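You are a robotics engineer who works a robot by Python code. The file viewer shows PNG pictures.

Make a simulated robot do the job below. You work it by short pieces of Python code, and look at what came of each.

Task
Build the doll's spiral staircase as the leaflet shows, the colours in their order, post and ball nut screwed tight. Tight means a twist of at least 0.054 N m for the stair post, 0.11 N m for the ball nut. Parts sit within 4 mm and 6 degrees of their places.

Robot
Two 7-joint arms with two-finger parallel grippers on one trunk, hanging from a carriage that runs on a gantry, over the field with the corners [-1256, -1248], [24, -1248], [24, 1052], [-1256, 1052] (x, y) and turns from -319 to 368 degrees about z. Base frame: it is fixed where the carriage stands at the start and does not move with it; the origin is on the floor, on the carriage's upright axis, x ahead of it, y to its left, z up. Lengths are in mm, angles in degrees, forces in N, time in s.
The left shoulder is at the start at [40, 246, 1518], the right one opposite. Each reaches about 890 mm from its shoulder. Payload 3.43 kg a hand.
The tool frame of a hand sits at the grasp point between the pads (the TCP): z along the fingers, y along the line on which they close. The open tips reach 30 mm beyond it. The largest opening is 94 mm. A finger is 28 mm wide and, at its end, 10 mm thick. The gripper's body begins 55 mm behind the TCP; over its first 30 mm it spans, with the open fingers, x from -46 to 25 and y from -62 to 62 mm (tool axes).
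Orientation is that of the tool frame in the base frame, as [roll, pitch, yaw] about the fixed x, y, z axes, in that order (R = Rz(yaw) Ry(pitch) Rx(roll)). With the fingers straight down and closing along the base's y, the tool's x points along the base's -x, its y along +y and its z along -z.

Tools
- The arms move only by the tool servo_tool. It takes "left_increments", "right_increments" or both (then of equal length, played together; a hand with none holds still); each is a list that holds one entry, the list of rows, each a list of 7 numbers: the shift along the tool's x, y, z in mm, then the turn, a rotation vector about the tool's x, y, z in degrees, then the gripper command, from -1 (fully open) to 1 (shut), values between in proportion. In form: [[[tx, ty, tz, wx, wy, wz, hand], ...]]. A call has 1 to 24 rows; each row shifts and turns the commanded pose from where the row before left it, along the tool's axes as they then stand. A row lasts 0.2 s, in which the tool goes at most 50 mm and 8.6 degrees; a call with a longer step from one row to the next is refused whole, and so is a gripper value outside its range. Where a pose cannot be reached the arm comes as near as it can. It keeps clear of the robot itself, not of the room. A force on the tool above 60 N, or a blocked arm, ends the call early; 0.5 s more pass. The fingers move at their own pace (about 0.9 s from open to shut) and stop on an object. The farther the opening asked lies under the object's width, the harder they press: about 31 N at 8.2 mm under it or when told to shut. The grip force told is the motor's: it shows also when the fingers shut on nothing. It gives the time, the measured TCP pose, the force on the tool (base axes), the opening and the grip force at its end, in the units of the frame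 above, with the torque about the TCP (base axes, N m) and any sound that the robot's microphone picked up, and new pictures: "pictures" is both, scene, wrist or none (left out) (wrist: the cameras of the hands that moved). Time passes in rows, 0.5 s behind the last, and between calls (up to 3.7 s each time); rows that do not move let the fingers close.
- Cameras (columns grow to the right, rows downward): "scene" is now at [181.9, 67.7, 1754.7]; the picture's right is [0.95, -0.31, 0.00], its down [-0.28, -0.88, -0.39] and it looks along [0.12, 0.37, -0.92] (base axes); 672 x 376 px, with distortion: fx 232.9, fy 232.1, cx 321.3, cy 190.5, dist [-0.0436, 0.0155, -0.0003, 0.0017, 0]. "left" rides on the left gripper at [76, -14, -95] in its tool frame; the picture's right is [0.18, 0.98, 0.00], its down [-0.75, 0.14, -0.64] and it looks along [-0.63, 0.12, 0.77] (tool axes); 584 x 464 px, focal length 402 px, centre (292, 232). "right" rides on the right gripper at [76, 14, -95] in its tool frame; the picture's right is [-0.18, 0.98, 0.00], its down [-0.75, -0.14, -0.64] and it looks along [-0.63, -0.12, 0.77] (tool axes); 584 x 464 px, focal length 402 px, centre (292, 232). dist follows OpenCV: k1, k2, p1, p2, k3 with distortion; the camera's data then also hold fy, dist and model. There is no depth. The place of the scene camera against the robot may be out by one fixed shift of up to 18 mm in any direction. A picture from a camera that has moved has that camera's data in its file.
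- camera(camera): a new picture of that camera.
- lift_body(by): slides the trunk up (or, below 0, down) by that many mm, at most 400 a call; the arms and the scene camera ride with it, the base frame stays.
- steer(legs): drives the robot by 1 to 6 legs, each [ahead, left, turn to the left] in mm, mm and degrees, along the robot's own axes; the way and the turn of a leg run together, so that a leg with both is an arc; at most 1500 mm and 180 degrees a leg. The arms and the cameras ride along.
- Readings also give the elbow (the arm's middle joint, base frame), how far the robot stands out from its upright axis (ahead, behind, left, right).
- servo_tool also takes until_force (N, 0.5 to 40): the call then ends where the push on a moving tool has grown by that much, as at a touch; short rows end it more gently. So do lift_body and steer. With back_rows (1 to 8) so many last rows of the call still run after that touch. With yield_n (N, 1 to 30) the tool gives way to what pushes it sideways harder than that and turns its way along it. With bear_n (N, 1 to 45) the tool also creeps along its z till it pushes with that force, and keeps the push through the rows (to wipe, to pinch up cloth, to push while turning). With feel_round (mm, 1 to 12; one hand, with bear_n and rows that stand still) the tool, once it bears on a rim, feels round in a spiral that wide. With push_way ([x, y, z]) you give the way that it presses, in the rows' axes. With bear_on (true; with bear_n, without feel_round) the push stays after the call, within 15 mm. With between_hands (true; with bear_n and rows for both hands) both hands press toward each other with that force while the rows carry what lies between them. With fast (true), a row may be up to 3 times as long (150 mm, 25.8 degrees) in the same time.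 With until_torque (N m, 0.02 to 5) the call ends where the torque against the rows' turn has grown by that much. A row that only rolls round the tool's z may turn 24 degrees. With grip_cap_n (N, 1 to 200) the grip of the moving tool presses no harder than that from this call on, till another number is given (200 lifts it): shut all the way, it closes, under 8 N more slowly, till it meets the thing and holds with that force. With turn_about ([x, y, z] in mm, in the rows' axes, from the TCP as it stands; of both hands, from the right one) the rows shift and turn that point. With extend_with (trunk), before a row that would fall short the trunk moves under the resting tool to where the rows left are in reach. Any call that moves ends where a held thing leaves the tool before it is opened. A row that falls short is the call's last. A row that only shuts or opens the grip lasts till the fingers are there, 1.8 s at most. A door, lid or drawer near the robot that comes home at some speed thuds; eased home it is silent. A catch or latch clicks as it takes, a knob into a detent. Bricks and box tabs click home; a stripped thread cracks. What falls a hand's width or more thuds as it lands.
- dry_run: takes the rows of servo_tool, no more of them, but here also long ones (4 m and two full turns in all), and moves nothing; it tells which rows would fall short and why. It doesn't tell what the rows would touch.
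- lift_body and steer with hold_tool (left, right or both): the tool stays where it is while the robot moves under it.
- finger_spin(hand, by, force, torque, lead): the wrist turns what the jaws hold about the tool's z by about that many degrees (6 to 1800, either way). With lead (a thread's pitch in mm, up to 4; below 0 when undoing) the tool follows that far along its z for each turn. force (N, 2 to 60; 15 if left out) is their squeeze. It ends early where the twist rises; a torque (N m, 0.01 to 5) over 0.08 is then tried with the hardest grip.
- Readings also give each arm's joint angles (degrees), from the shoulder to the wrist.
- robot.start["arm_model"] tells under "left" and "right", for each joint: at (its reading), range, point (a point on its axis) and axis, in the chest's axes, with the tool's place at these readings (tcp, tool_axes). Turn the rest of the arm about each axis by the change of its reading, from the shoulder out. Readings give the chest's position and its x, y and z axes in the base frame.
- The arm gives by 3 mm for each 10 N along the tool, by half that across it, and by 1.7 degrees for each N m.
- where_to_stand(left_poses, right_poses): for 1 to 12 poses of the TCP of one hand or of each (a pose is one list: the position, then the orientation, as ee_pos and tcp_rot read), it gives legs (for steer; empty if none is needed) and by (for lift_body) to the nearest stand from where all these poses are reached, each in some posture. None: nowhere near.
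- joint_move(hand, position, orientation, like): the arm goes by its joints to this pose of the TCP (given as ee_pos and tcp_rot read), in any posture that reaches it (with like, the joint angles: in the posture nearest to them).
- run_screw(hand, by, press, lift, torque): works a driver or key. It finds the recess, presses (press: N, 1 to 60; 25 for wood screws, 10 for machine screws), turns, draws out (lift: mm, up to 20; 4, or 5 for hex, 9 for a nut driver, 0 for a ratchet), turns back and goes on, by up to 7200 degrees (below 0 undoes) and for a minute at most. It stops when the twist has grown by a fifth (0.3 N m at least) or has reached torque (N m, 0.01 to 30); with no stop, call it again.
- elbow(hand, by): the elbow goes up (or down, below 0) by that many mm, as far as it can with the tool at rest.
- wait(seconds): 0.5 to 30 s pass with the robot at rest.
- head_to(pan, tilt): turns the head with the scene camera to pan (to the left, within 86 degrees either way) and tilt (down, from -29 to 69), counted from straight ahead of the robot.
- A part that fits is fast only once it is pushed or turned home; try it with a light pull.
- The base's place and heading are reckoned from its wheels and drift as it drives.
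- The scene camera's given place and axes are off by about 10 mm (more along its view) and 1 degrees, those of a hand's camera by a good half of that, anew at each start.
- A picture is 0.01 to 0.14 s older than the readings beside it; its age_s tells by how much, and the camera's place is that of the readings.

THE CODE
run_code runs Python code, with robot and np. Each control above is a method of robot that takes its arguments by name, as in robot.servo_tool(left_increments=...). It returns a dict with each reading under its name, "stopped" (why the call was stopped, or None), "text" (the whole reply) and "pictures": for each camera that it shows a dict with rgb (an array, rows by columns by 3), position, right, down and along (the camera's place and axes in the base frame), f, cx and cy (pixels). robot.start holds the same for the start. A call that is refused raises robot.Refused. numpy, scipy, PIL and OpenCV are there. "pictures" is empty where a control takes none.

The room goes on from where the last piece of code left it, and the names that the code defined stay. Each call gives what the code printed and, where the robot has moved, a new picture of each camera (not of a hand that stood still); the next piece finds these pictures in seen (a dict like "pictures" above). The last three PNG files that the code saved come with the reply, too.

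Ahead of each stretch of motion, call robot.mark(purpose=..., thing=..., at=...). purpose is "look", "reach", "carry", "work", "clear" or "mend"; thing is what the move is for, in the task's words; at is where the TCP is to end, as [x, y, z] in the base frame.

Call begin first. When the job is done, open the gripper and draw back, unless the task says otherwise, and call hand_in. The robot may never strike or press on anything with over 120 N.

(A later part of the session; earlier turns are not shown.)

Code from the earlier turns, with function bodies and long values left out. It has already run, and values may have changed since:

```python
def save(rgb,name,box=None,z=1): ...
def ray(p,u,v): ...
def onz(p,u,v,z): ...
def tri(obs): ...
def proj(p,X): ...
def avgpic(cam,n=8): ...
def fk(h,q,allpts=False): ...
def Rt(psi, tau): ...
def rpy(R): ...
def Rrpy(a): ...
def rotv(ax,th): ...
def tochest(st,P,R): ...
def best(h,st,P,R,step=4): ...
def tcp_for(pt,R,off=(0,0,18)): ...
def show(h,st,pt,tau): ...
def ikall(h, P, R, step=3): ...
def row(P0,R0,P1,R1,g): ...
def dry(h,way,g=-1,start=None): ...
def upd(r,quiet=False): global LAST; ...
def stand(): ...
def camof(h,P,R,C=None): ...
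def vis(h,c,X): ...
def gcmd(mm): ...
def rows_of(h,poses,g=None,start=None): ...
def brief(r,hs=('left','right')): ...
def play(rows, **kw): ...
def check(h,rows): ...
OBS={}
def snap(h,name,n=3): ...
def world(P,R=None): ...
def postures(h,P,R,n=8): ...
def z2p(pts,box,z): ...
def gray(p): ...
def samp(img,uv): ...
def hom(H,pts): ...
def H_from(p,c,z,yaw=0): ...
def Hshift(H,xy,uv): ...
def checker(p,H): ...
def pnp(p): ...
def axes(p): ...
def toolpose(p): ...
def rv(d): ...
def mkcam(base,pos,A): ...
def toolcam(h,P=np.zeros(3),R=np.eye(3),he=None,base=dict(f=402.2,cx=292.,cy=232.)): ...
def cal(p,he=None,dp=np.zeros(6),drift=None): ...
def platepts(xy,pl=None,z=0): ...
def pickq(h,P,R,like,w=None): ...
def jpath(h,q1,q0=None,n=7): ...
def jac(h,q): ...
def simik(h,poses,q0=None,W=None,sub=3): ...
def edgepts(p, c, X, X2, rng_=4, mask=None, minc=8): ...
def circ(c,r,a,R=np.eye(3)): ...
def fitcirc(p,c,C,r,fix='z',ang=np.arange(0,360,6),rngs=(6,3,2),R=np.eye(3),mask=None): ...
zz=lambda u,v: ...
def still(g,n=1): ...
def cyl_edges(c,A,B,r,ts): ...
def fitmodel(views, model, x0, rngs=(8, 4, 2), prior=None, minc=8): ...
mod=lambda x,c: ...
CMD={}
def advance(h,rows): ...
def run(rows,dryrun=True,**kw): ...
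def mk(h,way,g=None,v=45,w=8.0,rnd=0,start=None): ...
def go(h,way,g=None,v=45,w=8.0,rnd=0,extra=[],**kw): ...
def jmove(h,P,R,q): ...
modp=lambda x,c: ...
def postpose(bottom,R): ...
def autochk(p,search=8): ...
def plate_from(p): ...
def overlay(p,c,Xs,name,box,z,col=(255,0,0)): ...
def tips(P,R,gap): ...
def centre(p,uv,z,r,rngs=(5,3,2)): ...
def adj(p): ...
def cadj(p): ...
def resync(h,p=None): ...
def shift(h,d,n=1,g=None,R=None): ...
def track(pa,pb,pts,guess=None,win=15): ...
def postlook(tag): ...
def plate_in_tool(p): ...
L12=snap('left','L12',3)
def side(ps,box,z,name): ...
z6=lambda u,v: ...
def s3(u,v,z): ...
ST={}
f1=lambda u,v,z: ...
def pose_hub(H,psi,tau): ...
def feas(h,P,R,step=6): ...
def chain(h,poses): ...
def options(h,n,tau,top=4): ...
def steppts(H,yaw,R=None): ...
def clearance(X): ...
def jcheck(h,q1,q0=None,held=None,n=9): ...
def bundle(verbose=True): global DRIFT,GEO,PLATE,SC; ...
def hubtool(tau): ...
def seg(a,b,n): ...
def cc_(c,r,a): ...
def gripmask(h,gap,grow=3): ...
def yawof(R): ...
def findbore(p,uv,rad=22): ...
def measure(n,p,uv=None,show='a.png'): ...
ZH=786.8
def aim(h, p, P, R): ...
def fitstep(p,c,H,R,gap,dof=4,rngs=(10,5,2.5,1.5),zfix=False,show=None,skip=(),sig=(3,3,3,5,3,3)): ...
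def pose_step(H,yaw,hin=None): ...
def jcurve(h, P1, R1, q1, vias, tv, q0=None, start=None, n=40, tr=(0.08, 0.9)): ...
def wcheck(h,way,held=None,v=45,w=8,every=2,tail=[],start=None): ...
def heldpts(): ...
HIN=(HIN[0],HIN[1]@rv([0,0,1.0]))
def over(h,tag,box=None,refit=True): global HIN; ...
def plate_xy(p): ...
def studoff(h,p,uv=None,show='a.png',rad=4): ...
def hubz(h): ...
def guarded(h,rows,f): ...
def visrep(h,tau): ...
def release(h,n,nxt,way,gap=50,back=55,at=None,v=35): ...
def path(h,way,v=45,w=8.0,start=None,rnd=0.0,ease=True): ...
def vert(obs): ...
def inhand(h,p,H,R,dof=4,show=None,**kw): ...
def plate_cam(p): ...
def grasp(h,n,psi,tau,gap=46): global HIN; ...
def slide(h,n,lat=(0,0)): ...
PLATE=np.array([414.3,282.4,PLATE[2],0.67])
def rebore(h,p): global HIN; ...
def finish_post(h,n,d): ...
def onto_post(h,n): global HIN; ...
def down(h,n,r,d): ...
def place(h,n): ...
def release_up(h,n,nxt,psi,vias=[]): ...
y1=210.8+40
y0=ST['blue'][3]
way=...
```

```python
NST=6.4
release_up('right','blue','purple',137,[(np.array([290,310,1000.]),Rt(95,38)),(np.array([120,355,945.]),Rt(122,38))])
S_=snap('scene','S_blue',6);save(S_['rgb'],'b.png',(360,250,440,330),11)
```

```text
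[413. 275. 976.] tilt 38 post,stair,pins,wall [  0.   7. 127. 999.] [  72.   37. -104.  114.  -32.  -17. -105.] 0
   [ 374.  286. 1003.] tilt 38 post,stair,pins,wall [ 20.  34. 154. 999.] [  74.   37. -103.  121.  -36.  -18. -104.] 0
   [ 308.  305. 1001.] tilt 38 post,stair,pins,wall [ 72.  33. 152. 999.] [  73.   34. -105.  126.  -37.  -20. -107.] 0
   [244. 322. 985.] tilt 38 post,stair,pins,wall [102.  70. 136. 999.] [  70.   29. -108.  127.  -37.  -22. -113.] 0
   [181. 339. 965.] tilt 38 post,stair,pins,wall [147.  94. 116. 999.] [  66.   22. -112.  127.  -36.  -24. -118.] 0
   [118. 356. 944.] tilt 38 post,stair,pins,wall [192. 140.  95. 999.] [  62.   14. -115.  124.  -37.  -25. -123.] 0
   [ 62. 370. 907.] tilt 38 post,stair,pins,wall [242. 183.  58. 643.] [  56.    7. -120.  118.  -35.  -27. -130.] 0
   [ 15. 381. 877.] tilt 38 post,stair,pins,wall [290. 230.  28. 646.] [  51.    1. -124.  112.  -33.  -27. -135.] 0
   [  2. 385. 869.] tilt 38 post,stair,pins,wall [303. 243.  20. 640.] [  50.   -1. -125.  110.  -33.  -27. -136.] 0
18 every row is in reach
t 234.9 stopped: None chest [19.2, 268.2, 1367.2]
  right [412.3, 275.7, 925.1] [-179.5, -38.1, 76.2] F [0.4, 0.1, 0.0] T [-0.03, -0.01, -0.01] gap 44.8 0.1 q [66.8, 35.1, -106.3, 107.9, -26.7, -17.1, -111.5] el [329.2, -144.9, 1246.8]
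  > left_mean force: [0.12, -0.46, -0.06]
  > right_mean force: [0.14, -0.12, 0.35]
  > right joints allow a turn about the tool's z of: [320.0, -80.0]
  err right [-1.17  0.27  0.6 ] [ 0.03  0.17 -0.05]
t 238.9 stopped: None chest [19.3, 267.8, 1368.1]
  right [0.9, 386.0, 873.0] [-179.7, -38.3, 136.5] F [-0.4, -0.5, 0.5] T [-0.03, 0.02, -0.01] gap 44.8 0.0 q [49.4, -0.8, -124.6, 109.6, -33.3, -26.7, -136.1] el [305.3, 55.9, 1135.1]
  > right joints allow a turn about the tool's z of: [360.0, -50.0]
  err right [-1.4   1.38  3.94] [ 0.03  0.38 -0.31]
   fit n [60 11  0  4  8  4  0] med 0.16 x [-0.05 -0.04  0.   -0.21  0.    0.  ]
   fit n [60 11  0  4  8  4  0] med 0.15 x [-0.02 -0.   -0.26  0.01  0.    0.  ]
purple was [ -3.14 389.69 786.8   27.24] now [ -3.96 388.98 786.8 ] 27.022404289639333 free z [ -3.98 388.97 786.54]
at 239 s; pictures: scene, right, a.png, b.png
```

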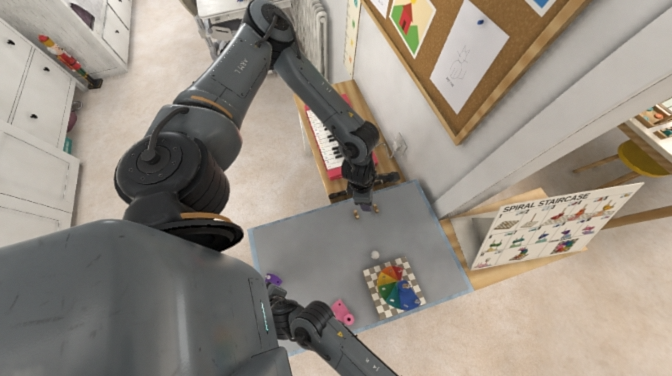

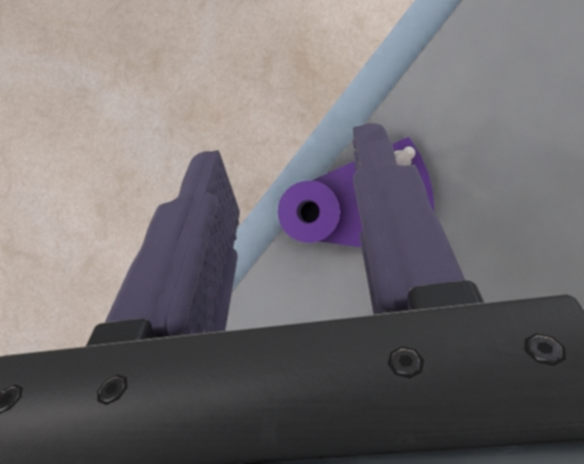

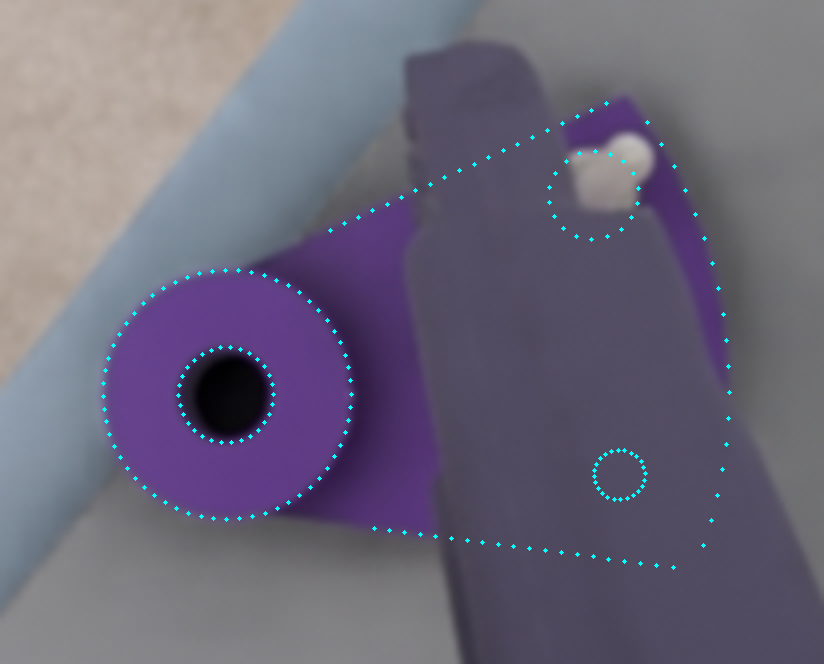

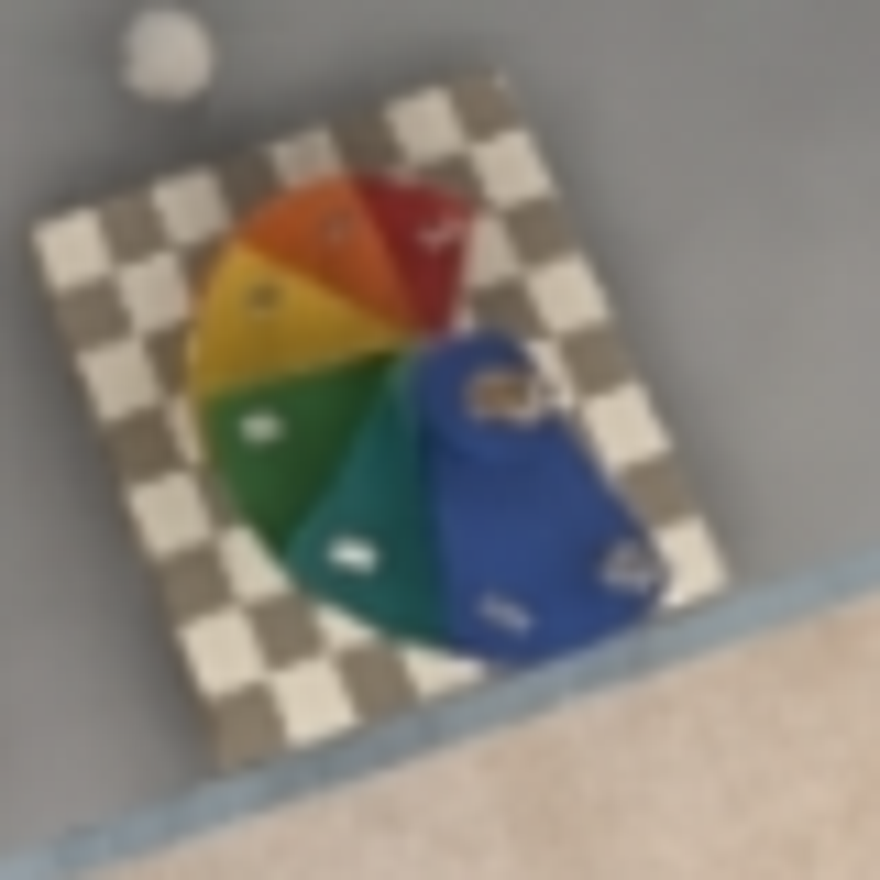

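```python
grasp('right','purple',137,38,gap=44)
y1=250.7+40;y0=ST['purple'][3]
way=[pose_step([-2,388,825],y0),pose_step([130,350,885],y0-22),pose_step([290,310,985],y0-62),pose_step([375,291,994],y1+10),pose_step(PLATE[:3]+[0,0,200],y1),pose_step(PLATE[:3]+[0,0,188.5],y1)]
wcheck('right',way,heldpts(),v=36,tail=[pose_step(PLATE[:3]+[0,0,138],y1)])
```

```text
t 240.4 stopped: None chest [19.3, 267.8, 1368.1]
  right [0.1, 385.1, 812.0] [-179.6, -38.4, 136.4] F [0.1, -0.5, -1.1] T [0.0, 0.0, 0.02] gap 44.8 0.1 q [45.1, -1.1, -128.9, 99.2, -26.6, -22.4, -144.3] el [285.9, 53.9, 1114.1]
  > right joints allow a turn about the tool's z of: [360.0, -40.0]
  err right [-1.38  1.19  3.14] [ 0.05  0.51 -0.35]
   fit n [59 15  0  3 13  1  6] med 0.30 x [-0.58  0.15  0.   -0.07  0.    0.  ]
hub off (ahead, side, up) [-1.41  1.   -2.49]
t 241.5 stopped: None chest [19.4, 267.8, 1368.1]
  right [1.9, 382.9, 810.3] [-179.8, -38.3, 136.5] F [-0.7, 0.8, 0.6] T [0.02, -0.03, 0.01] gap 30.7 30.9 q [45.1, -0.8, -129.1, 99.2, -26.3, -22.2, -144.6] el [287.0, 52.1, 1114.5]
  > right joints allow a turn about the tool's z of: [360.0, -40.0]
  err right [0.07 0.68 2.93] [ 0.09  0.33 -0.38]
   fit n [28 25 21  4 13 16  5] med 0.28 x [-0.32  0.36  0.    0.07  0.    0.  ]
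held: hub [-8.11 -0.18 23.19] off [ 0.45  0.18 -1.  ] yaw 26.918097001303952
   [ 14. 380. 853.] tilt 38 post,stair,pins,wall [290. 230.  -4. 645.] [  49.    1. -126.  108.  -30.  -25. -139.] 0
   [ 75. 361. 881.] tilt 38 post,stair,pins,wall [229. 169.  24. 592.] [  54.   11. -122.  115.  -29.  -27. -134.] 0
   [136. 342. 910.] tilt 38 post,stair,pins,wall [176. 118.  52. 545.] [  59.   19. -119.  121.  -28.  -28. -128.] 0
   [193. 327. 947.] tilt 38 post,stair,pins,wall [144.  87.  89. 999.] [  62.   27. -115.  127.  -28.  -32. -118.] 0
   [250. 312. 983.] tilt 38 post,stair,pins,wall [ 98.  39. 126. 999.] [  66.   32. -110.  132.  -31.  -37. -104.] 0
   [ 305.  298. 1010.] tilt 38 post,stair,pins,wall [ 44.  33. 153. 999.] [  70.   34. -106.  133.  -35.  -41.  -88.] 0
   [ 358.  287. 1016.] tilt 38 post,stair,pins,wall [ 26.  39. 159. 999.] [  71.   33. -103.  130.  -40.  -47.  -73.] 0
   [ 405.  278. 1009.] tilt 38 post,stair,pins,wall [ 18.  32. 152. 999.] [  71.   32. -101.  124.  -44.  -50.  -62.] 0
   [408. 277. 997.] tilt 38 post,stair,pins,wall [  6.  20. 139. 999.] [  70.   32. -102.  123.  -41.  -51.  -65.] 0
18 every row is in reach
at 242 s; pictures: scene, right, b.png
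```

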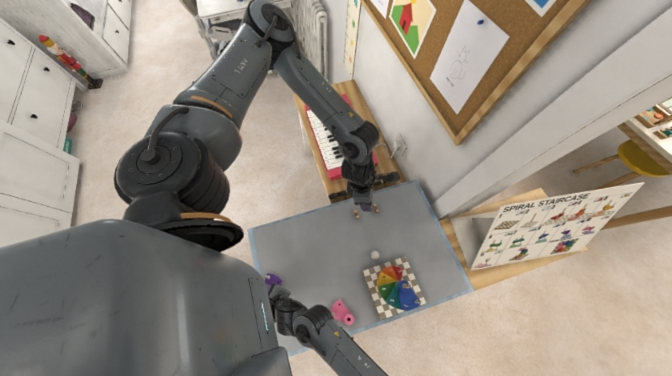

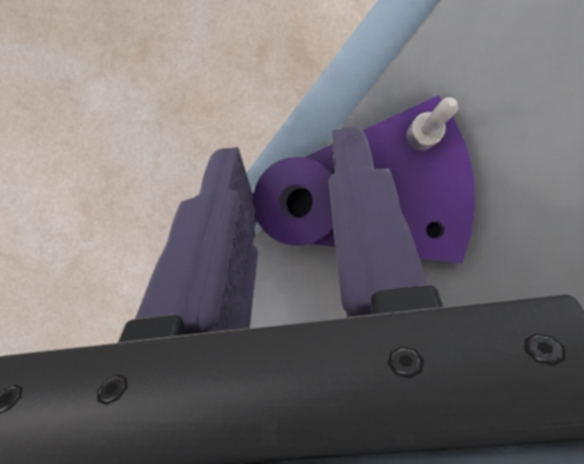

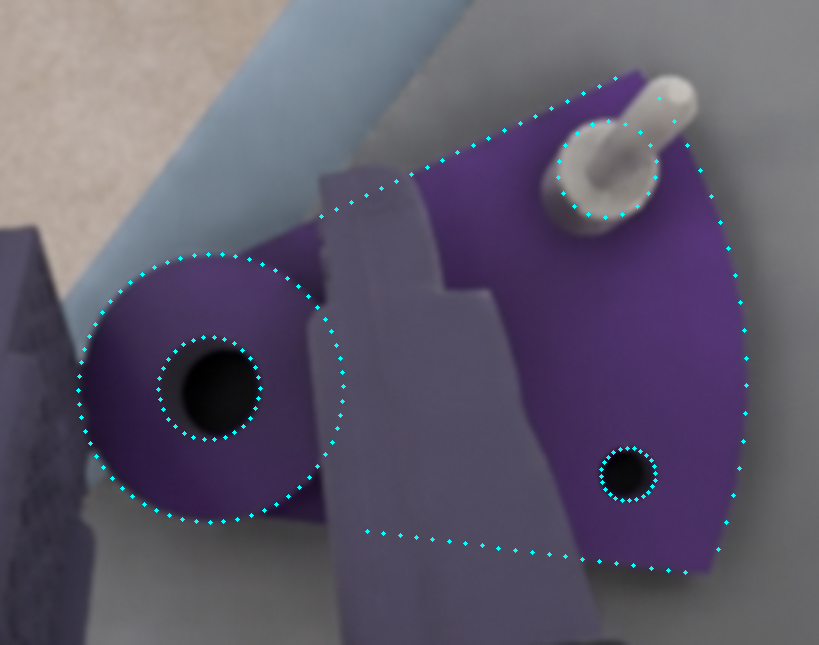

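```python
robot.mark(purpose='carry',thing='purple step',at=pose_step(PLATE[:3]+[0,0,138],y1)[0].tolist())
go('right',way,v=36,rnd=.8)
place('right','purple')
```

```text
t 245.4 stopped: None chest [18.2, 267.5, 1367.7]
  right [408.3, 277.1, 998.7] [-179.4, -38.3, 39.8] F [0.4, -0.6, -0.2] T [0.0, 0.0, 0.0] gap 30.7 30.9 q [69.9, 31.5, -101.3, 122.9, -42.3, -50.8, -63.8] el [347.5, -127.4, 1256.0]
  > right joints allow a turn about the tool's z of: [360.0, -140.0]
  err right [-0.07  0.14  2.03] [ 0.08  0.17 -0.21]
   fit n [32  0  0  3 14  1 11] med 0.33 x [ 0.15  0.08  0.   -0.06  0.    0.  ]
hub top at 191.1 stud in step [ 0.3 -0. ] score 172 -> move by [ 0.11 -0.28 -0.  ] post at [414.46 282.46 950.46] step rpy [ -0.15   0.12 -69.48]
t 246.6 stopped: None chest [18.2, 267.5, 1367.7]
  right [407.2, 278.0, 980.1] [-179.4, -38.2, 39.9] F [-0.4, -0.6, -0.3] T [0.0, 0.03, 0.01] gap 30.7 31.2 q [68.3, 31.7, -103.5, 121.0, -36.4, -51.2, -69.1] el [342.6, -129.6, 1247.1]
  > right joints allow a turn about the tool's z of: [360.0, -140.0]
  err right [-1.23  1.18  2.15] [ 0.02  0.25 -0.11]
bore [0.11 0.06 6.16] res 0.078
HIN [-8.09 -0.05 23.2 ]
hub top at 171.9 stud in step [ 0.7 -0.1] score 285 -> move by [ 0.15 -0.69 -0.  ] post at [413.74 282.7  950.46] step rpy [ -0.21   0.05 -69.35]
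t 248.8 stopped: None chest [18.3, 267.5, 1367.7]
  right [408.1, 277.3, 971.5] [-179.4, -38.3, 39.8] F [0.6, -0.5, 0.7] T [0.01, -0.02, 0.0] gap 30.7 31.1 q [67.6, 31.9, -104.6, 120.2, -33.4, -51.2, -71.6] el [342.3, -131.3, 1242.5]
  > right joints allow a turn about the tool's z of: [360.0, -130.0]
  err right [-0.48  1.17  3.26] [ 0.08  0.17 -0.21]
hub top at 163.32200338427015
hub top at 163.1 stud in step [-0.25  0.35] score 315 -> move by [ 0.24  0.36 -0.  ] post at [414.91 282.55 950.46] step rpy [ -0.13   0.09 -69.42]
t 251.3 stopped: stopped in row 9 (right hand): the force on the tool changed by as much as was asked; the commanded pose now lies on the row's line, as far along as the tool got chest [18.3, 267.5, 1367.6]
  right [407.8, 277.4, 946.8] [-179.4, -38.3, 39.9] F [0.6, 0.0, 2.0] T [0.01, 0.0, 0.02] gap 30.7 31.1 q [65.8, 31.5, -107.8, 117.2, -25.7, -50.9, -77.7] el [333.4, -125.8, 1233.0]
  > right joints allow a turn about the tool's z of: [320.0, -130.0]
  > stopped in row 9 (right hand): the force on the tool changed by as much as was asked; the commanded pose now lies on the row's line, as far along as the tool got
  err right [-0.78  1.27  7.88] [ 0.08  0.17 -0.11]
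hub top at 138.62200338427022
seat 138
(2, np.float64(2.504099123794277)) [414.7  282.59   0.68]
at 251 s; pictures: scene, right, a.png, b.png, c.png
```

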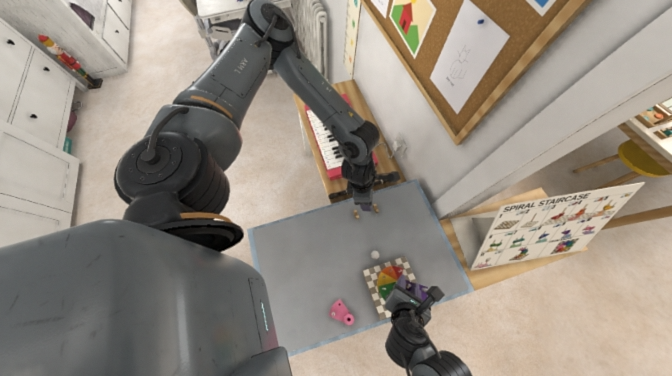

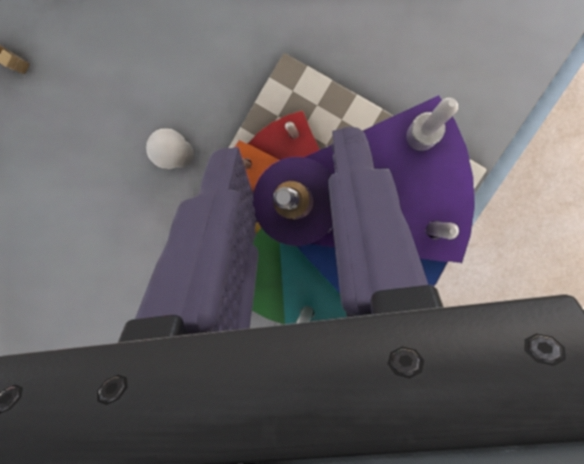

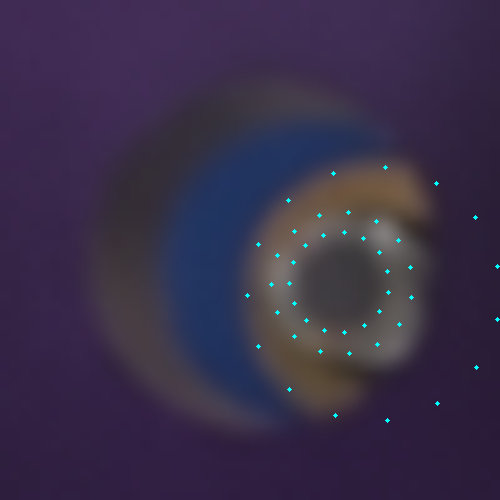

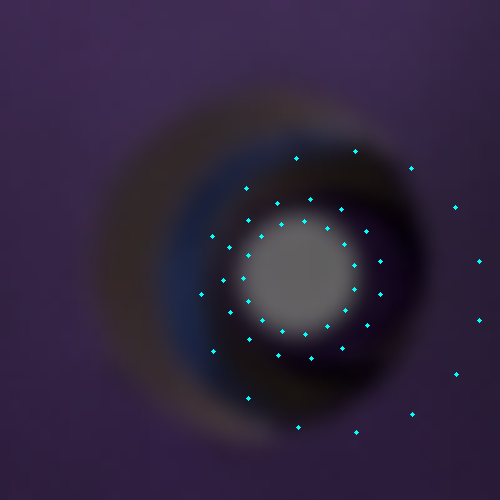

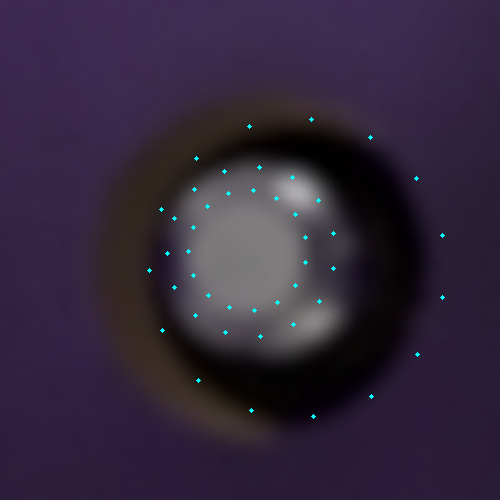

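```python
NST=7.45
CMD['right']=(CMD['right'][0]+[-.6,.9,1.2],rv([.06,.17,-.15])@CMD['right'][1])
P,R=CMD['right'];Hh=np.r_[ST['pink'][:2],ZH]
way=[(np.r_[P[:2],1006.],R),(np.array([300,250,1003.]),Rt(75,38)),(np.array([245,232,945.]),Rt(120,38)),pose_hub(Hh+[0,0,60],133,38)]
wcheck('right',way+[pose_hub(Hh,133,38)],v=36,every=1)
```

```text
[408. 277. 964.] tilt 38 post,stair,pins,wall [  0.   0. 115. 999.] [  67.   32. -105.  119.  -31.  -51.  -74.] 0
   [ 408.  277. 1000.] tilt 38 post,stair,pins,wall [ 17.  13. 151. 999.] [  69.   32. -101.  123.  -43.  -51.  -64.] 0
   [ 388.  272. 1005.] tilt 38 post,stair,pins,wall [ 28.  19. 156. 999.] [  70.   35. -102.  127.  -40.  -48.  -71.] 0
   [ 363.  266. 1005.] tilt 38 post,stair,pins,wall [ 37.  18. 156. 999.] [  70.   38. -104.  130.  -35.  -44.  -81.] 0
   [ 339.  260. 1004.] tilt 38 post,stair,pins,wall [ 47.  18. 155. 999.] [  70.   41. -106.  132.  -32.  -40.  -90.] 0
   [ 314.  254. 1003.] tilt 38 post,stair,pins,wall [ 64.  18. 155. 999.] [  70.   44. -107.  134.  -31.  -36.  -97.] 0
   [296. 249. 999.] tilt 38 post,stair,pins,wall [ 79.  25. 150. 999.] [  70.   45. -109.  135.  -31.  -31. -105.] 0
   [286. 246. 989.] tilt 38 post,stair,pins,wall [ 87.  30. 140. 999.] [  70.   46. -110.  133.  -31.  -25. -112.] 0
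   [277. 242. 978.] tilt 38 post,stair,pins,wall [ 98.  38. 129. 999.] [  71.   45. -111.  131.  -32.  -19. -119.] 0
   [267. 239. 968.] tilt 38 post,stair,pins,wall [110.  50. 119. 999.] [  71.   44. -112.  129.  -33.  -14. -125.] 0
   [257. 236. 958.] tilt 38 post,stair,pins,wall [114.  55. 109. 999.] [  72.   43. -114.  127.  -35.   -9. -131.] 0
   [248. 233. 948.] tilt 38 post,stair,pins,wall [109.  49.  99. 999.] [  72.   40. -115.  124.  -37.   -5. -137.] 0
   [244. 231. 919.] tilt 38 post,stair,pins,wall [102.  42.  70. 999.] [  71.   37. -117.  119.  -37.   -2. -144.] 0
   [243. 230. 884.] tilt 38 post,stair,pins,wall [ 96.  36.  35. 999.] [  69.   33. -119.  111.  -37.    2. -151.] 0
   [243. 230. 848.] tilt 38 post,stair,pins,wall [ 94.  34.  -1. 999.] [  66.   30. -121.  105.  -35.    4. -156.] 0
   [243. 230. 825.] tilt 38 post,stair,pins,wall [ 94.  34. -24. 999.] [  64.   28. -122.  101.  -34.    5. -158.] 0
   [243. 230. 813.] tilt 38 post,stair,pins,wall [ 94.  34. -36. 999.] [  63.   27. -122.   99.  -33.    5. -159.] 0
   [243. 230. 809.] tilt 38 post,stair,pins,wall [ 94.  34. -40. 999.] [  62.   27. -122.   98.  -33.    5. -160.] 0
18 every row is in reach
at 251 s; pictures: scene
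```

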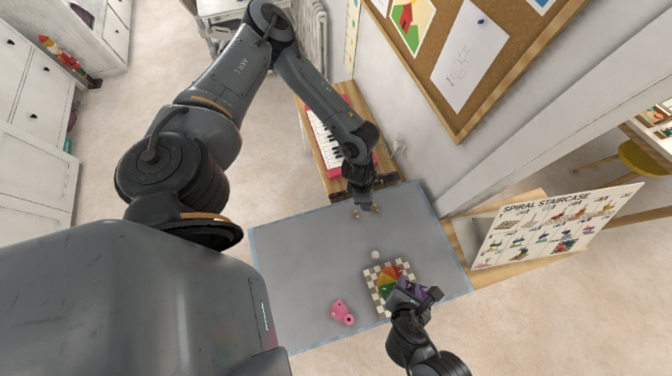

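```python
robot.mark(purpose='clear',thing='purple step',at=way[0][0].tolist())
run({'right':still(gcmd(44),1)})
robot.mark(purpose='reach',thing='pink step',at=pose_hub(Hh,133,38)[0].tolist())
go('right',way,gcmd(44),v=36,rnd=.5)
measure('pink',snap('right','pink_p',5))
grasp('right','pink',133,38,gap=44)
y1=290.6+40;y0=ST['pink'][3]
way=[pose_step([238,235,900],y0),pose_step([280,245,992],y0-45),pose_step([370,270,998],y0-112),pose_step(PLATE[:3]+[0,0,206],y1),pose_step(PLATE[:3]+[0,0,193],y1)]
wcheck('right',way,heldpts(),v=36,tail=[pose_step(PLATE[:3]+[0,0,156],y1)])
```

```text
t 251.8 stopped: None chest [18.3, 267.5, 1367.6]
  right [407.7, 277.4, 946.7] [-179.4, -38.3, 39.9] F [1.0, -0.1, 0.8] T [-0.02, -0.03, 0.0] gap 44.1 0.1 q [65.8, 31.5, -107.8, 117.2, -25.7, -50.9, -77.7] el [333.4, -125.8, 1233.0]
  > left_mean force: [0.14, 0.23, -0.22]
  > right_mean force: [0.12, 0.14, 0.06]
  > right joints allow a turn about the tool's z of: [320.0, -130.0]
  err right [-0.28  0.37  0.33] [0.02 0.   0.04]
t 255.6 stopped: None chest [18.3, 267.5, 1368.1]
  right [241.9, 228.9, 866.2] [-179.8, -37.8, 133.1] F [-0.6, -0.6, -0.5] T [-0.01, -0.02, 0.0] gap 44.1 0.1 q [67.7, 31.0, -119.9, 108.1, -37.0, 3.6, -154.4] el [338.2, -128.0, 1238.1]
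  > right joints allow a turn about the tool's z of: [340.0, -30.0]
  err right [-1.16 -0.7  -2.86] [-0.25 -0.02  0.22]
   fit n [60 10 13  7 20 17  6] med 0.24 x [-0.13  0.23  0.    2.18  0.    0.  ]
   fit n [60 10 13  7 20 17  7] med 0.24 x [ 0.03  0.06 -0.46  0.06  0.    0.  ]
pink was [237.98 235.04 785.8  103.94] now [236.76 233.3  786.8 ] 106.12321859348668 free z [236.69 233.32 786.34]
t 257.2 stopped: None chest [18.3, 267.5, 1368.1]
  right [242.1, 229.0, 807.1] [-179.8, -37.8, 133.1] F [-0.4, 0.5, -0.8] T [-0.03, 0.03, 0.0] gap 44.1 0.0 q [61.8, 27.2, -121.9, 97.7, -33.2, 5.2, -159.9] el [332.0, -107.6, 1206.3]
  > right joints allow a turn about the tool's z of: [360.0, -20.0]
  err right [ 0.27  1.14 -1.76] [-0.25 -0.02  0.22]
   fit n [60 16 12 12 20  5  7] med 0.27 x [-0.02 -1.53  0.   -0.34  0.    0.  ]
hub off (ahead, side, up) [-1.08 -0.51  1.65]
t 257.9 stopped: None chest [18.3, 267.5, 1368.1]
  right [242.3, 228.8, 806.8] [-179.8, -37.8, 133.1] F [-0.1, -0.3, 0.2] T [0.01, 0.01, 0.0] gap 30.9 30.4 q [61.8, 27.2, -121.9, 97.7, -33.2, 5.2, -159.9] el [332.0, -107.6, 1206.3]
  > left_mean force: [0.19, -0.03, 0.07]
  > right_mean force: [0.08, 0.2, -0.13]
  > right joints allow a turn about the tool's z of: [360.0, -20.0]
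  err right [ 0.47  0.94 -2.06] [-0.25 -0.02  0.22]
   fit n [29 21 24 13 15 16 11] med 0.25 x [ 0.26  0.32  0.   -0.69  0.    0.  ]
held: hub [-7.38 -0.17 20.39] off [-0.7   0.17  1.65] yaw 105.08888016022908
   [242. 228. 827.] tilt 38 post,stair,pins,wall [ 95.  35. -28. 999.] [  64.   29. -121.  101.  -34.    5. -158.] 0
   [243. 230. 898.] tilt 38 post,stair,pins,wall [ 93.  33.  43. 999.] [  71.   32. -118.  113.  -40.    4. -152.] 0
   [252. 232. 943.] tilt 38 post,stair,pins,wall [ 98.  38.  88. 999.] [  73.   38. -115.  121.  -39.   -1. -141.] 0
   [265. 235. 975.] tilt 38 post,stair,pins,wall [114.  54. 121. 999.] [  73.   44. -112.  129.  -36.  -10. -128.] 0
   [ 278.  238. 1008.] tilt 38 post,stair,pins,wall [ 96.  38. 153. 999.] [  74.   47. -109.  135.  -35.  -20. -113.] 0
   [ 297.  244. 1014.] tilt 38 post,stair,pins,wall [ 65.  22. 159. 999.] [  72.   46. -108.  137.  -33.  -32. -100.] 0
   [ 317.  251. 1015.] tilt 38 post,stair,pins,wall [ 39.  23. 161. 999.] [  71.   42. -107.  137.  -34.  -45.  -84.] 0
   [ 336.  258. 1017.] tilt 38 post,stair,pins,wall [ 29.  24. 162. 999.] [  71.   34. -104.  135.  -48.  -57.  -58.] 0
   [ 356.  265. 1018.] tilt 38 post,stair,pins,wall [ 30.  26. 163. 999.] [ 70.  20. -99. 130. -82. -62. -12.] 0
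   [ 382.  274. 1016.] tilt 38 post,stair,pins,wall [ 27.  23. 161. 999.] [  91.    0. -118.  123.  -82.  -49.   26.] 0
   [ 406.  282. 1012.] tilt 38 post,stair,pins,wall [ 23.  20. 157. 999.] [  94.   -7. -120.  114.  -83.  -40.   39.] 0
   [408. 282. 999.] tilt 38 post,stair,pins,wall [ 10.   6. 144. 999.] [  93.   -8. -122.  112.  -82.  -41.   39.] 0
23 every row is in reach
at 258 s; pictures: scene, right, a.png, b.png
```

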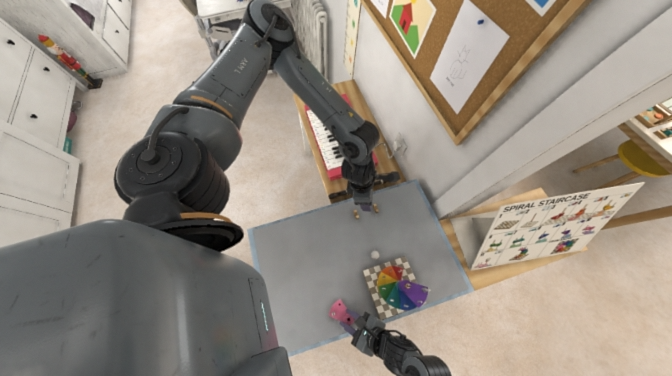

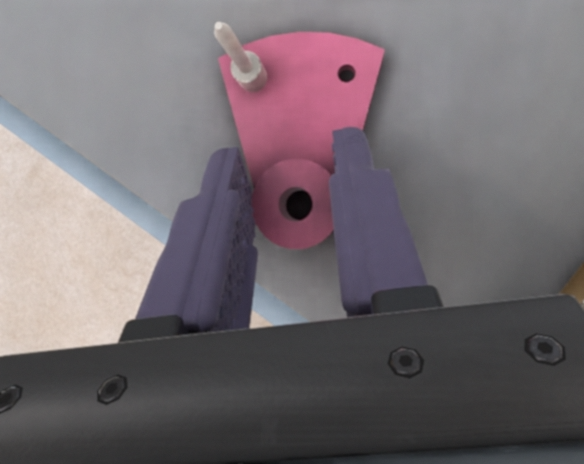

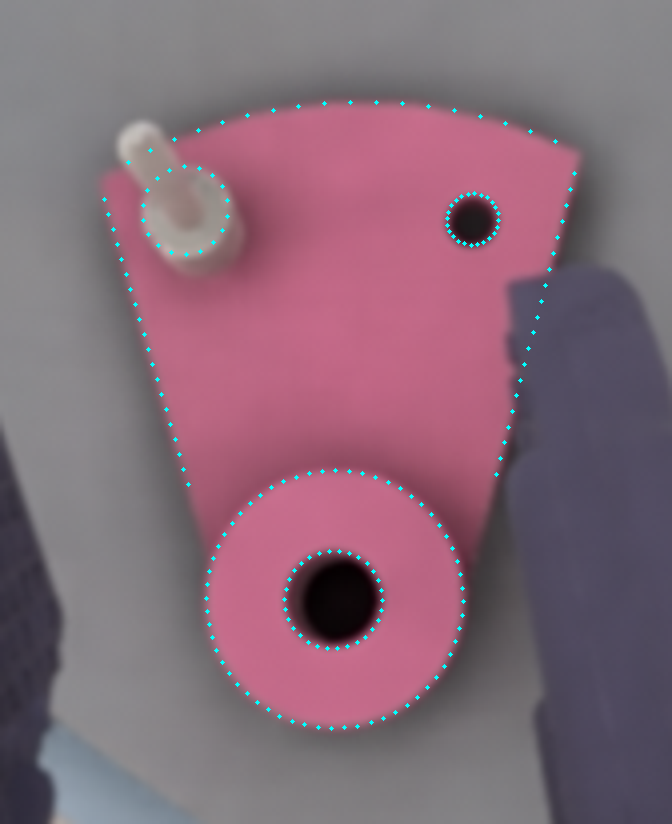

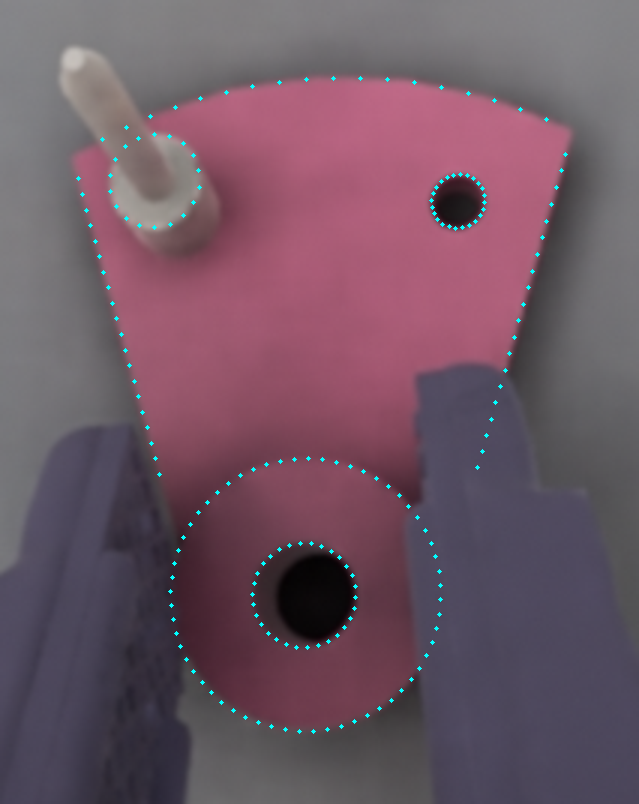

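```python
robot.mark(purpose='carry',thing='pink step',at=pose_step(PLATE[:3]+[0,0,156],y1)[0].tolist())
way[-1]=pose_step(PLATE[:3]+[0,0,194],y1)
go('right',way,v=36,rnd=.8)
p=snap('right','pink_o1',6)
H,R=inhand('right',p,*HIN,rngs=(2.5,1.5),sig=(1,1,.2,1,1,1),skip=(1,2))
d=studoff('right',p)
```

```text
t 262.9 stopped: None chest [19.2, 267.5, 1368.0]
  right [406.7, 282.5, 999.9] [179.9, -37.9, -1.0] F [0.3, 0.3, -0.2] T [0.0, 0.03, 0.03] gap 30.9 30.8 q [96.1, -10.3, -124.2, 113.1, -78.7, -38.7, 40.4] el [385.1, 107.5, 1387.5]
  > right joints allow a turn about the tool's z of: [130.0, -220.0]
  err right [-0.92  0.17  0.31] [-0.22 -0.08  0.21]
   fit n [28  0  0 13 14 14  7] med 0.31 x [-0.23 -0.22  0.   -0.04  0.    0.  ]
hub top at 193.9 stud in step [0.3  0.85] score 144 -> move by [ 0.68  0.6  -0.  ] post at [414.49 283.01 950.46] step rpy [ -0.17  -0.11 -29.2 ]
at 263 s; pictures: scene, right, a.png
```

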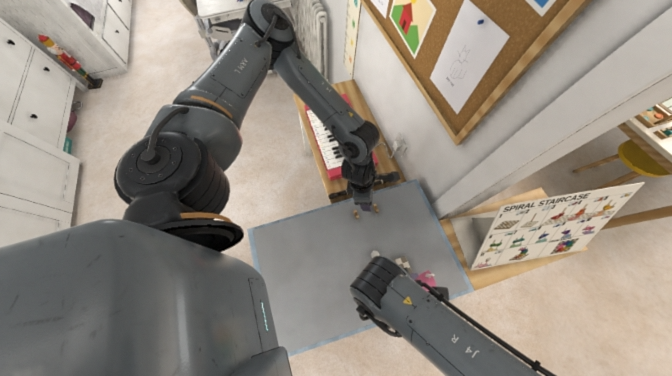

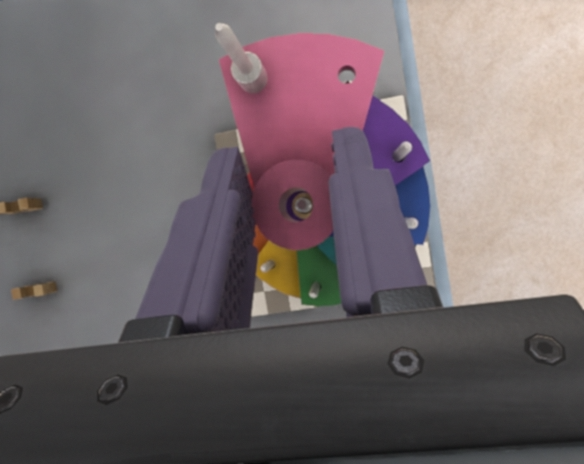

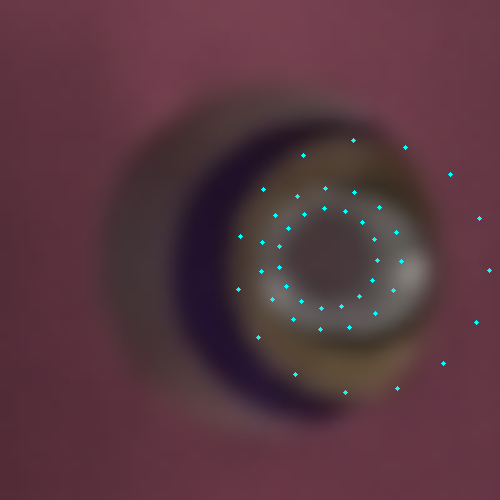

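```python
h='right';n='pink'
r=guarded(h,shift(h,0.7*d+[0,0,-4])+shift(h,[0,0,-8],5)+shift(h,[0,0,-9],3)+shift(h,[0,0,-1]),4)
assert not r['stopped']
p=snap(h,n+'_o2',6);rebore(h,p);d=studoff(h,p,show='b.png',rad=3)
down(h,n,*finish_post(h,n,d))
```

```text
t 265.2 stopped: None chest [18.9, 268.5, 1366.5]
  right [407.5, 283.7, 976.6] [179.9, -37.8, -1.0] F [-0.5, 0.1, -0.9] T [0.01, 0.03, -0.01] gap 30.9 30.8 q [95.1, -12.3, -127.8, 110.6, -74.9, -39.5, 39.7] el [386.9, 120.4, 1377.3]
  > right joints allow a turn about the tool's z of: [130.0, -220.0]
  err right [-0.6   0.95 -0.99] [-0.22  0.02  0.21]
hub top at 171.00496459420515
bore [-0.01 -0.24  6.04] res 0.059
HIN [-7.48  0.04 20.31]
hub top at 171.2 stud in step [ 0.2 -0.7] score 271 -> move by [-0.17 -0.71  0.  ] post at [413.85 282.66 950.46] step rpy [ -0.22  -0.13 -29.12]
t 267.4 stopped: None chest [19.1, 268.5, 1366.5]
  right [407.5, 283.9, 968.6] [179.8, -38.0, -0.9] F [1.8, -0.2, 0.8] T [-0.01, -0.03, -0.01] gap 30.9 31.2 q [93.9, -12.7, -128.9, 109.7, -74.4, -40.4, 39.6] el [383.6, 122.1, 1370.9]
  > right joints allow a turn about the tool's z of: [130.0, -220.0]
  err right [-0.43  1.86 -0.19] [-0.3  -0.18  0.25]
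hub top at 163.02887891598482
hub top at 162.5 stud in step [0.15 0.7 ] score 267 -> move by [ 0.47  0.54 -0.  ] post at [414.7  283.58 950.46] step rpy [ -0.21  -0.3  -29.19]
t 269.1 stopped: stopped in row 6 (right hand): the force on the tool changed by as much as was asked; the commanded pose now lies on the row's line, as far along as the tool got chest [18.9, 268.5, 1366.5]
  right [407.5, 282.1, 962.0] [179.9, -37.8, -1.0] F [-0.4, -0.1, 0.6] T [0.01, -0.02, 0.01] gap 30.9 30.9 q [93.2, -12.7, -129.4, 108.9, -73.6, -40.9, 38.9] el [387.2, 123.2, 1365.5]
  > right joints allow a turn about the tool's z of: [130.0, -210.0]
  > stopped in row 6 (right hand): the force on the tool changed by as much as was asked; the commanded pose now lies on the row's line, as far along as the tool got
  err right [-0.43  0.06  4.24] [-0.22  0.02  0.21]
hub top at 156.40579873151773
seat 156
(0, None) [414.3  282.4    0.67]
at 269 s; pictures: scene, right, b.png, c.png
```

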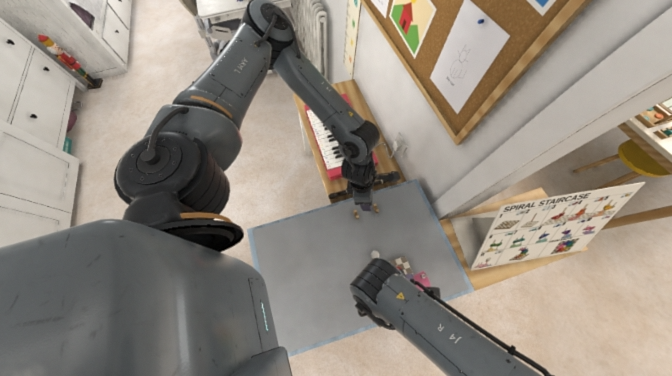

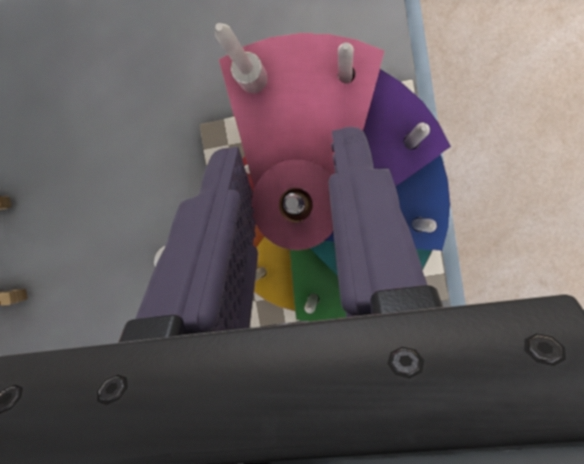

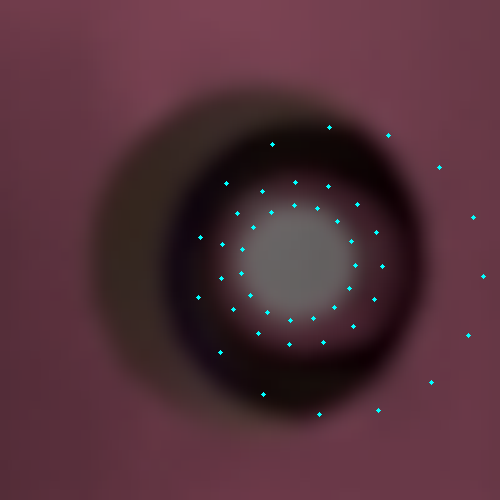

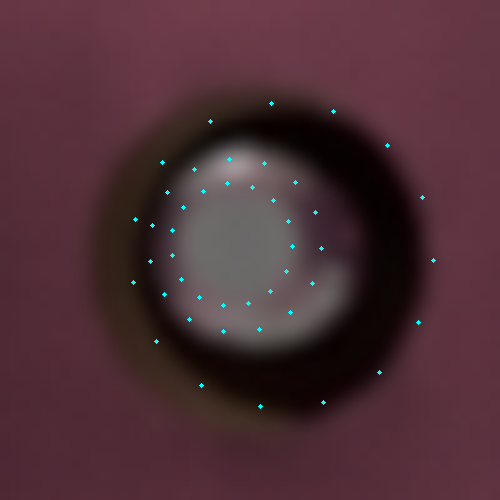

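```python
NST=8.5
def sph(c,C,r,an=np.arange(0,360,6.)):
    v=C-c['position'];D=np.linalg.norm(v);v=v/D;a=np.cross(v,c['right']);a/=np.linalg.norm(a);M=np.stack([a,np.cross(v,a),v],1)
    cen=C-v*r*r/D;rr_=r*np.sqrt(1-r*r/D/D);return circ(cen,rr_,an,M),circ(cen,rr_,an+1,M)
vs=[(OBS[k],cadj(OBS[k]),None) for k in ('L12','L16','orange_p','green_o5')]
C0=tri([(vs[0][1],536,197),(vs[1][1],407,133),(vs[2][1],321,54),(vs[3][1],44,222)]);print(C0)
for v in vs:
    x,n_,e=fitmodel([v],lambda x,c:sph(c,x[:3],x[3]),[*C0[0],15],prior=lambda y:(y[:3]-C0[0])*.3);print(x,n_,e)
c12=cadj(L12);fl=lambda u,v:np.array([583,463])-z2p([u,v],(0,130),6)
def onplane(c,uv,P0,nn):
    o,d=ray(c,*uv);return o+d*((P0-o)@nn)/(d@nn)
nn=C0[0]-c12['position'];nn[2]=0;nn/=np.linalg.norm(nn)
a,b=onplane(c12,fl(109,1120),C0[0],nn),onplane(c12,fl(489,1100),C0[0],nn);print('neck',a,b,np.linalg.norm((a-b)[:2]),(a+b)/2,'bottom',onplane(c12,fl(280,1245),C0[0]-nn*11,nn))
P,R=CMD['right'];Rh=Rt(45,38);cp=platepts([[-64,-64,0.]])[0];Ph=cp-Rh@[-14,0,30];print(Ph)
wr=[(P+[-12,0,40],R),(np.array([315,235,1000.]),Rt(25,38)),(Ph+[-18,-18,70],Rh),(Ph+[0,0,4],Rh)]
wcheck('right',wr,v=30,every=1)
```

```text
(array([392.65, 397.34, 792.77]), [1.3, 1.3, 2.2, 0.6])
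[392.41 397.43 791.5   13.74] [57] 0.21
[392.7  398.35 792.61  13.9 ] [56] 0.15
[393.75 396.17 792.79  13.84] [56] 0.1
[392.67 396.18 792.51  13.89] [56] 0.12
neck [390.03 407.63 772.71] [395.18 387.43 771.09] 20.850774497433065 [392.61 397.53 771.9 ] bottom [381.57 396.3  768.47]
[345.79 212.4  817.22]
   [404. 282. 976.] tilt 38 post,stair,pins,wall [  0.   0. 127. 999.] [  95.  -12. -128.  111.  -76.  -40.   41.] 0
   [ 395.  282. 1002.] tilt 38 post,stair,pins,wall [ 20.   0. 153. 999.] [  98.  -12. -125.  115.  -79.  -38.   44.] 0
   [ 372.  268. 1001.] tilt 38 post,stair,pins,wall [ 37.   0. 153. 999.] [  98.  -11. -127.  123.  -78.  -43.   43.] 0
   [ 348.  254. 1001.] tilt 38 post,stair,pins,wall [ 51.   0. 152. 999.] [  99.  -10. -129.  129.  -76.  -49.   40.] 0
   [ 325.  241. 1000.] tilt 38 post,stair,pins,wall [ 73.  14. 151. 999.] [  99.   -9. -132.  134.  -73.  -56.   36.] 0
   [317. 229. 984.] tilt 38 post,stair,pins,wall [ 78.  16. 135. 999.] [  98.   -4. -137.  135.  -59.  -62.   17.] 0
   [320. 220. 957.] tilt 38 post,stair,pins,wall [ 78.  18. 109. 999.] [  95.    9. -146.  134.  -20.  -66.  -31.] 0
   [323. 210. 931.] tilt 38 post,stair,pins,wall [ 81.  21.  82. 999.] [  83.   27. -146.  130.   10.  -61.  -80.] 0
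   [326. 200. 904.] tilt 38 post,stair,pins,wall [ 85.  25.  55. 999.] [  77.   32. -146.  126.   17.  -53.  -94.] 0
   [331. 197. 877.] tilt 38 post,stair,pins,wall [ 84.  24.  28. 999.] [  75.   32. -145.  121.   19.  -48.  -98.] 0
   [338. 204. 851.] tilt 38 post,stair,pins,wall [ 74.  14.   2. 999.] [  71.   29. -145.  115.   19.  -46.  -97.] 0
   [343. 209. 833.] tilt 38 post,stair,pins,wall [ 67.   7. -16. 999.] [  69.   28. -144.  111.   19.  -45.  -96.] 0
   [345. 212. 824.] tilt 38 post,stair,pins,wall [ 64.   4. -24. 999.] [  68.   27. -144.  110.   18.  -44.  -96.] 0
   [346. 212. 821.] tilt 38 post,stair,pins,wall [ 63.   3. -28. 999.] [  68.   27. -144.  109.   18.  -44.  -96.] 0
14 every row is in reach
at 269 s; pictures: scene
```

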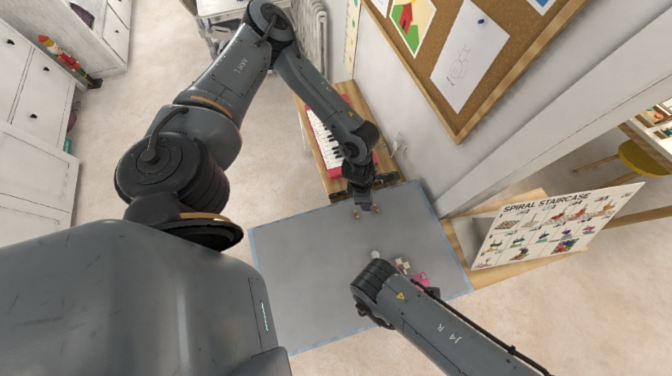

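```python
BALL=np.array([392.7,397.3,792.5])
robot.mark(purpose='clear',thing='pink step',at=wr[0][0].tolist())
run({'right':still(gcmd(44),1)})
robot.mark(purpose='reach',thing='base plate',at=Ph.tolist())
poses=path('right',wr,30,8,start=CMD['right'],rnd=.5);gs=[gcmd(44) if i<4 else gcmd(14) for i in range(len(poses))]
run({'right':rows_of('right',poses,gs,start=CMD['right'])})
Rb=Rt(85,0);wl=[(np.array([393,440,915.]),Rt(65,2)),(BALL+[0,6,72],Rb)]
wcheck('left',wl+[(BALL+[0,0,17],Rb)],v=30,tail=[(np.array([393,400,1010.]),Rb),(PLATE[:3]+[0,0,225],Rb),(PLATE[:3]+[0,0,197],Rb)])
```

```text
t 269.9 stopped: None chest [18.9, 268.5, 1366.5]
  right [407.3, 281.5, 962.3] [179.9, -37.8, -1.0] F [0.0, -0.5, 0.3] T [0.02, -0.02, 0.0] gap 44.5 0.1 q [93.2, -12.6, -129.5, 109.1, -73.7, -41.0, 39.0] el [385.9, 121.7, 1365.3]
  > left_mean force: [0.07, 0.13, -0.19]
  > right_mean force: [0.23, 0.2, 0.4]
  > right joints allow a turn about the tool's z of: [130.0, -210.0]
  err right [-0.63 -0.54  0.21] [-0.22  0.02  0.21]
t 273.6 stopped: None chest [18.8, 268.5, 1366.2]
  right [346.0, 210.9, 820.4] [179.9, -37.8, 45.2] F [-0.1, 0.3, 0.3] T [-0.02, 0.0, 0.0] gap 14.0 0.1 q [58.5, 34.7, -130.2, 108.8, 13.8, -42.2, -106.6] el [300.3, -152.3, 1197.6]
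  > right joints allow a turn about the tool's z of: [360.0, -80.0]
  err right [ 0.21 -1.5  -0.82] [-0.2   0.09  0.14]
   [400. 555. 934.] tilt 15 post,stair,pins,wall [212. 149.  85. 241.] [  86.   63. -122.  121.  -45.  -26.  -64.] 0
   [399. 535. 931.] tilt 13 post,stair,pins,wall [190. 127.  81. 236.] [  84.   58. -120.  120.  -50.  -28.  -42.] 0
   [397. 515. 927.] tilt 11 post,stair,pins,wall [172. 110.  77. 238.] [  83.   52. -118.  119.  -56.  -28.  -21.] 0
   [396. 495. 924.] tilt 8 post,stair,pins,wall [139.  77.  74. 245.] [  81.   47. -115.  117.  -61.  -27.   -0.] 0
   [395. 475. 921.] tilt 6 post,stair,pins,wall [112.  50.  72. 258.] [  80.   42. -113.  115.  -65.  -25.   18.] 0
   [394. 455. 917.] tilt 4 post,stair,pins,wall [ 93.  31.  69. 259.] [  78.   38. -110.  112.  -68.  -23.   35.] 0
   [393. 433. 905.] tilt 2 post,stair,pins,wall [ 80.  20.  58. 256.] [  75.   35. -108.  108.  -69.  -21.   50.] 0
   [393. 405. 867.] tilt 0 post,stair,pins,wall [ 73.  13.  21. 258.] [  69.   30. -107.  101.  -66.  -23.   62.] 0
   [393. 399. 822.] tilt 0 post,stair,pins,wall [ 68.   8. -24. 258.] [  65.   27. -109.   94.  -60.  -24.   59.] 0
   [393. 397. 810.] tilt 0 post,stair,pins,wall [ 67.   7. -37. 258.] [  64.   26. -110.   92.  -59.  -24.   57.] 0
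19 every row is in reach
at 274 s; pictures: scene, right
```

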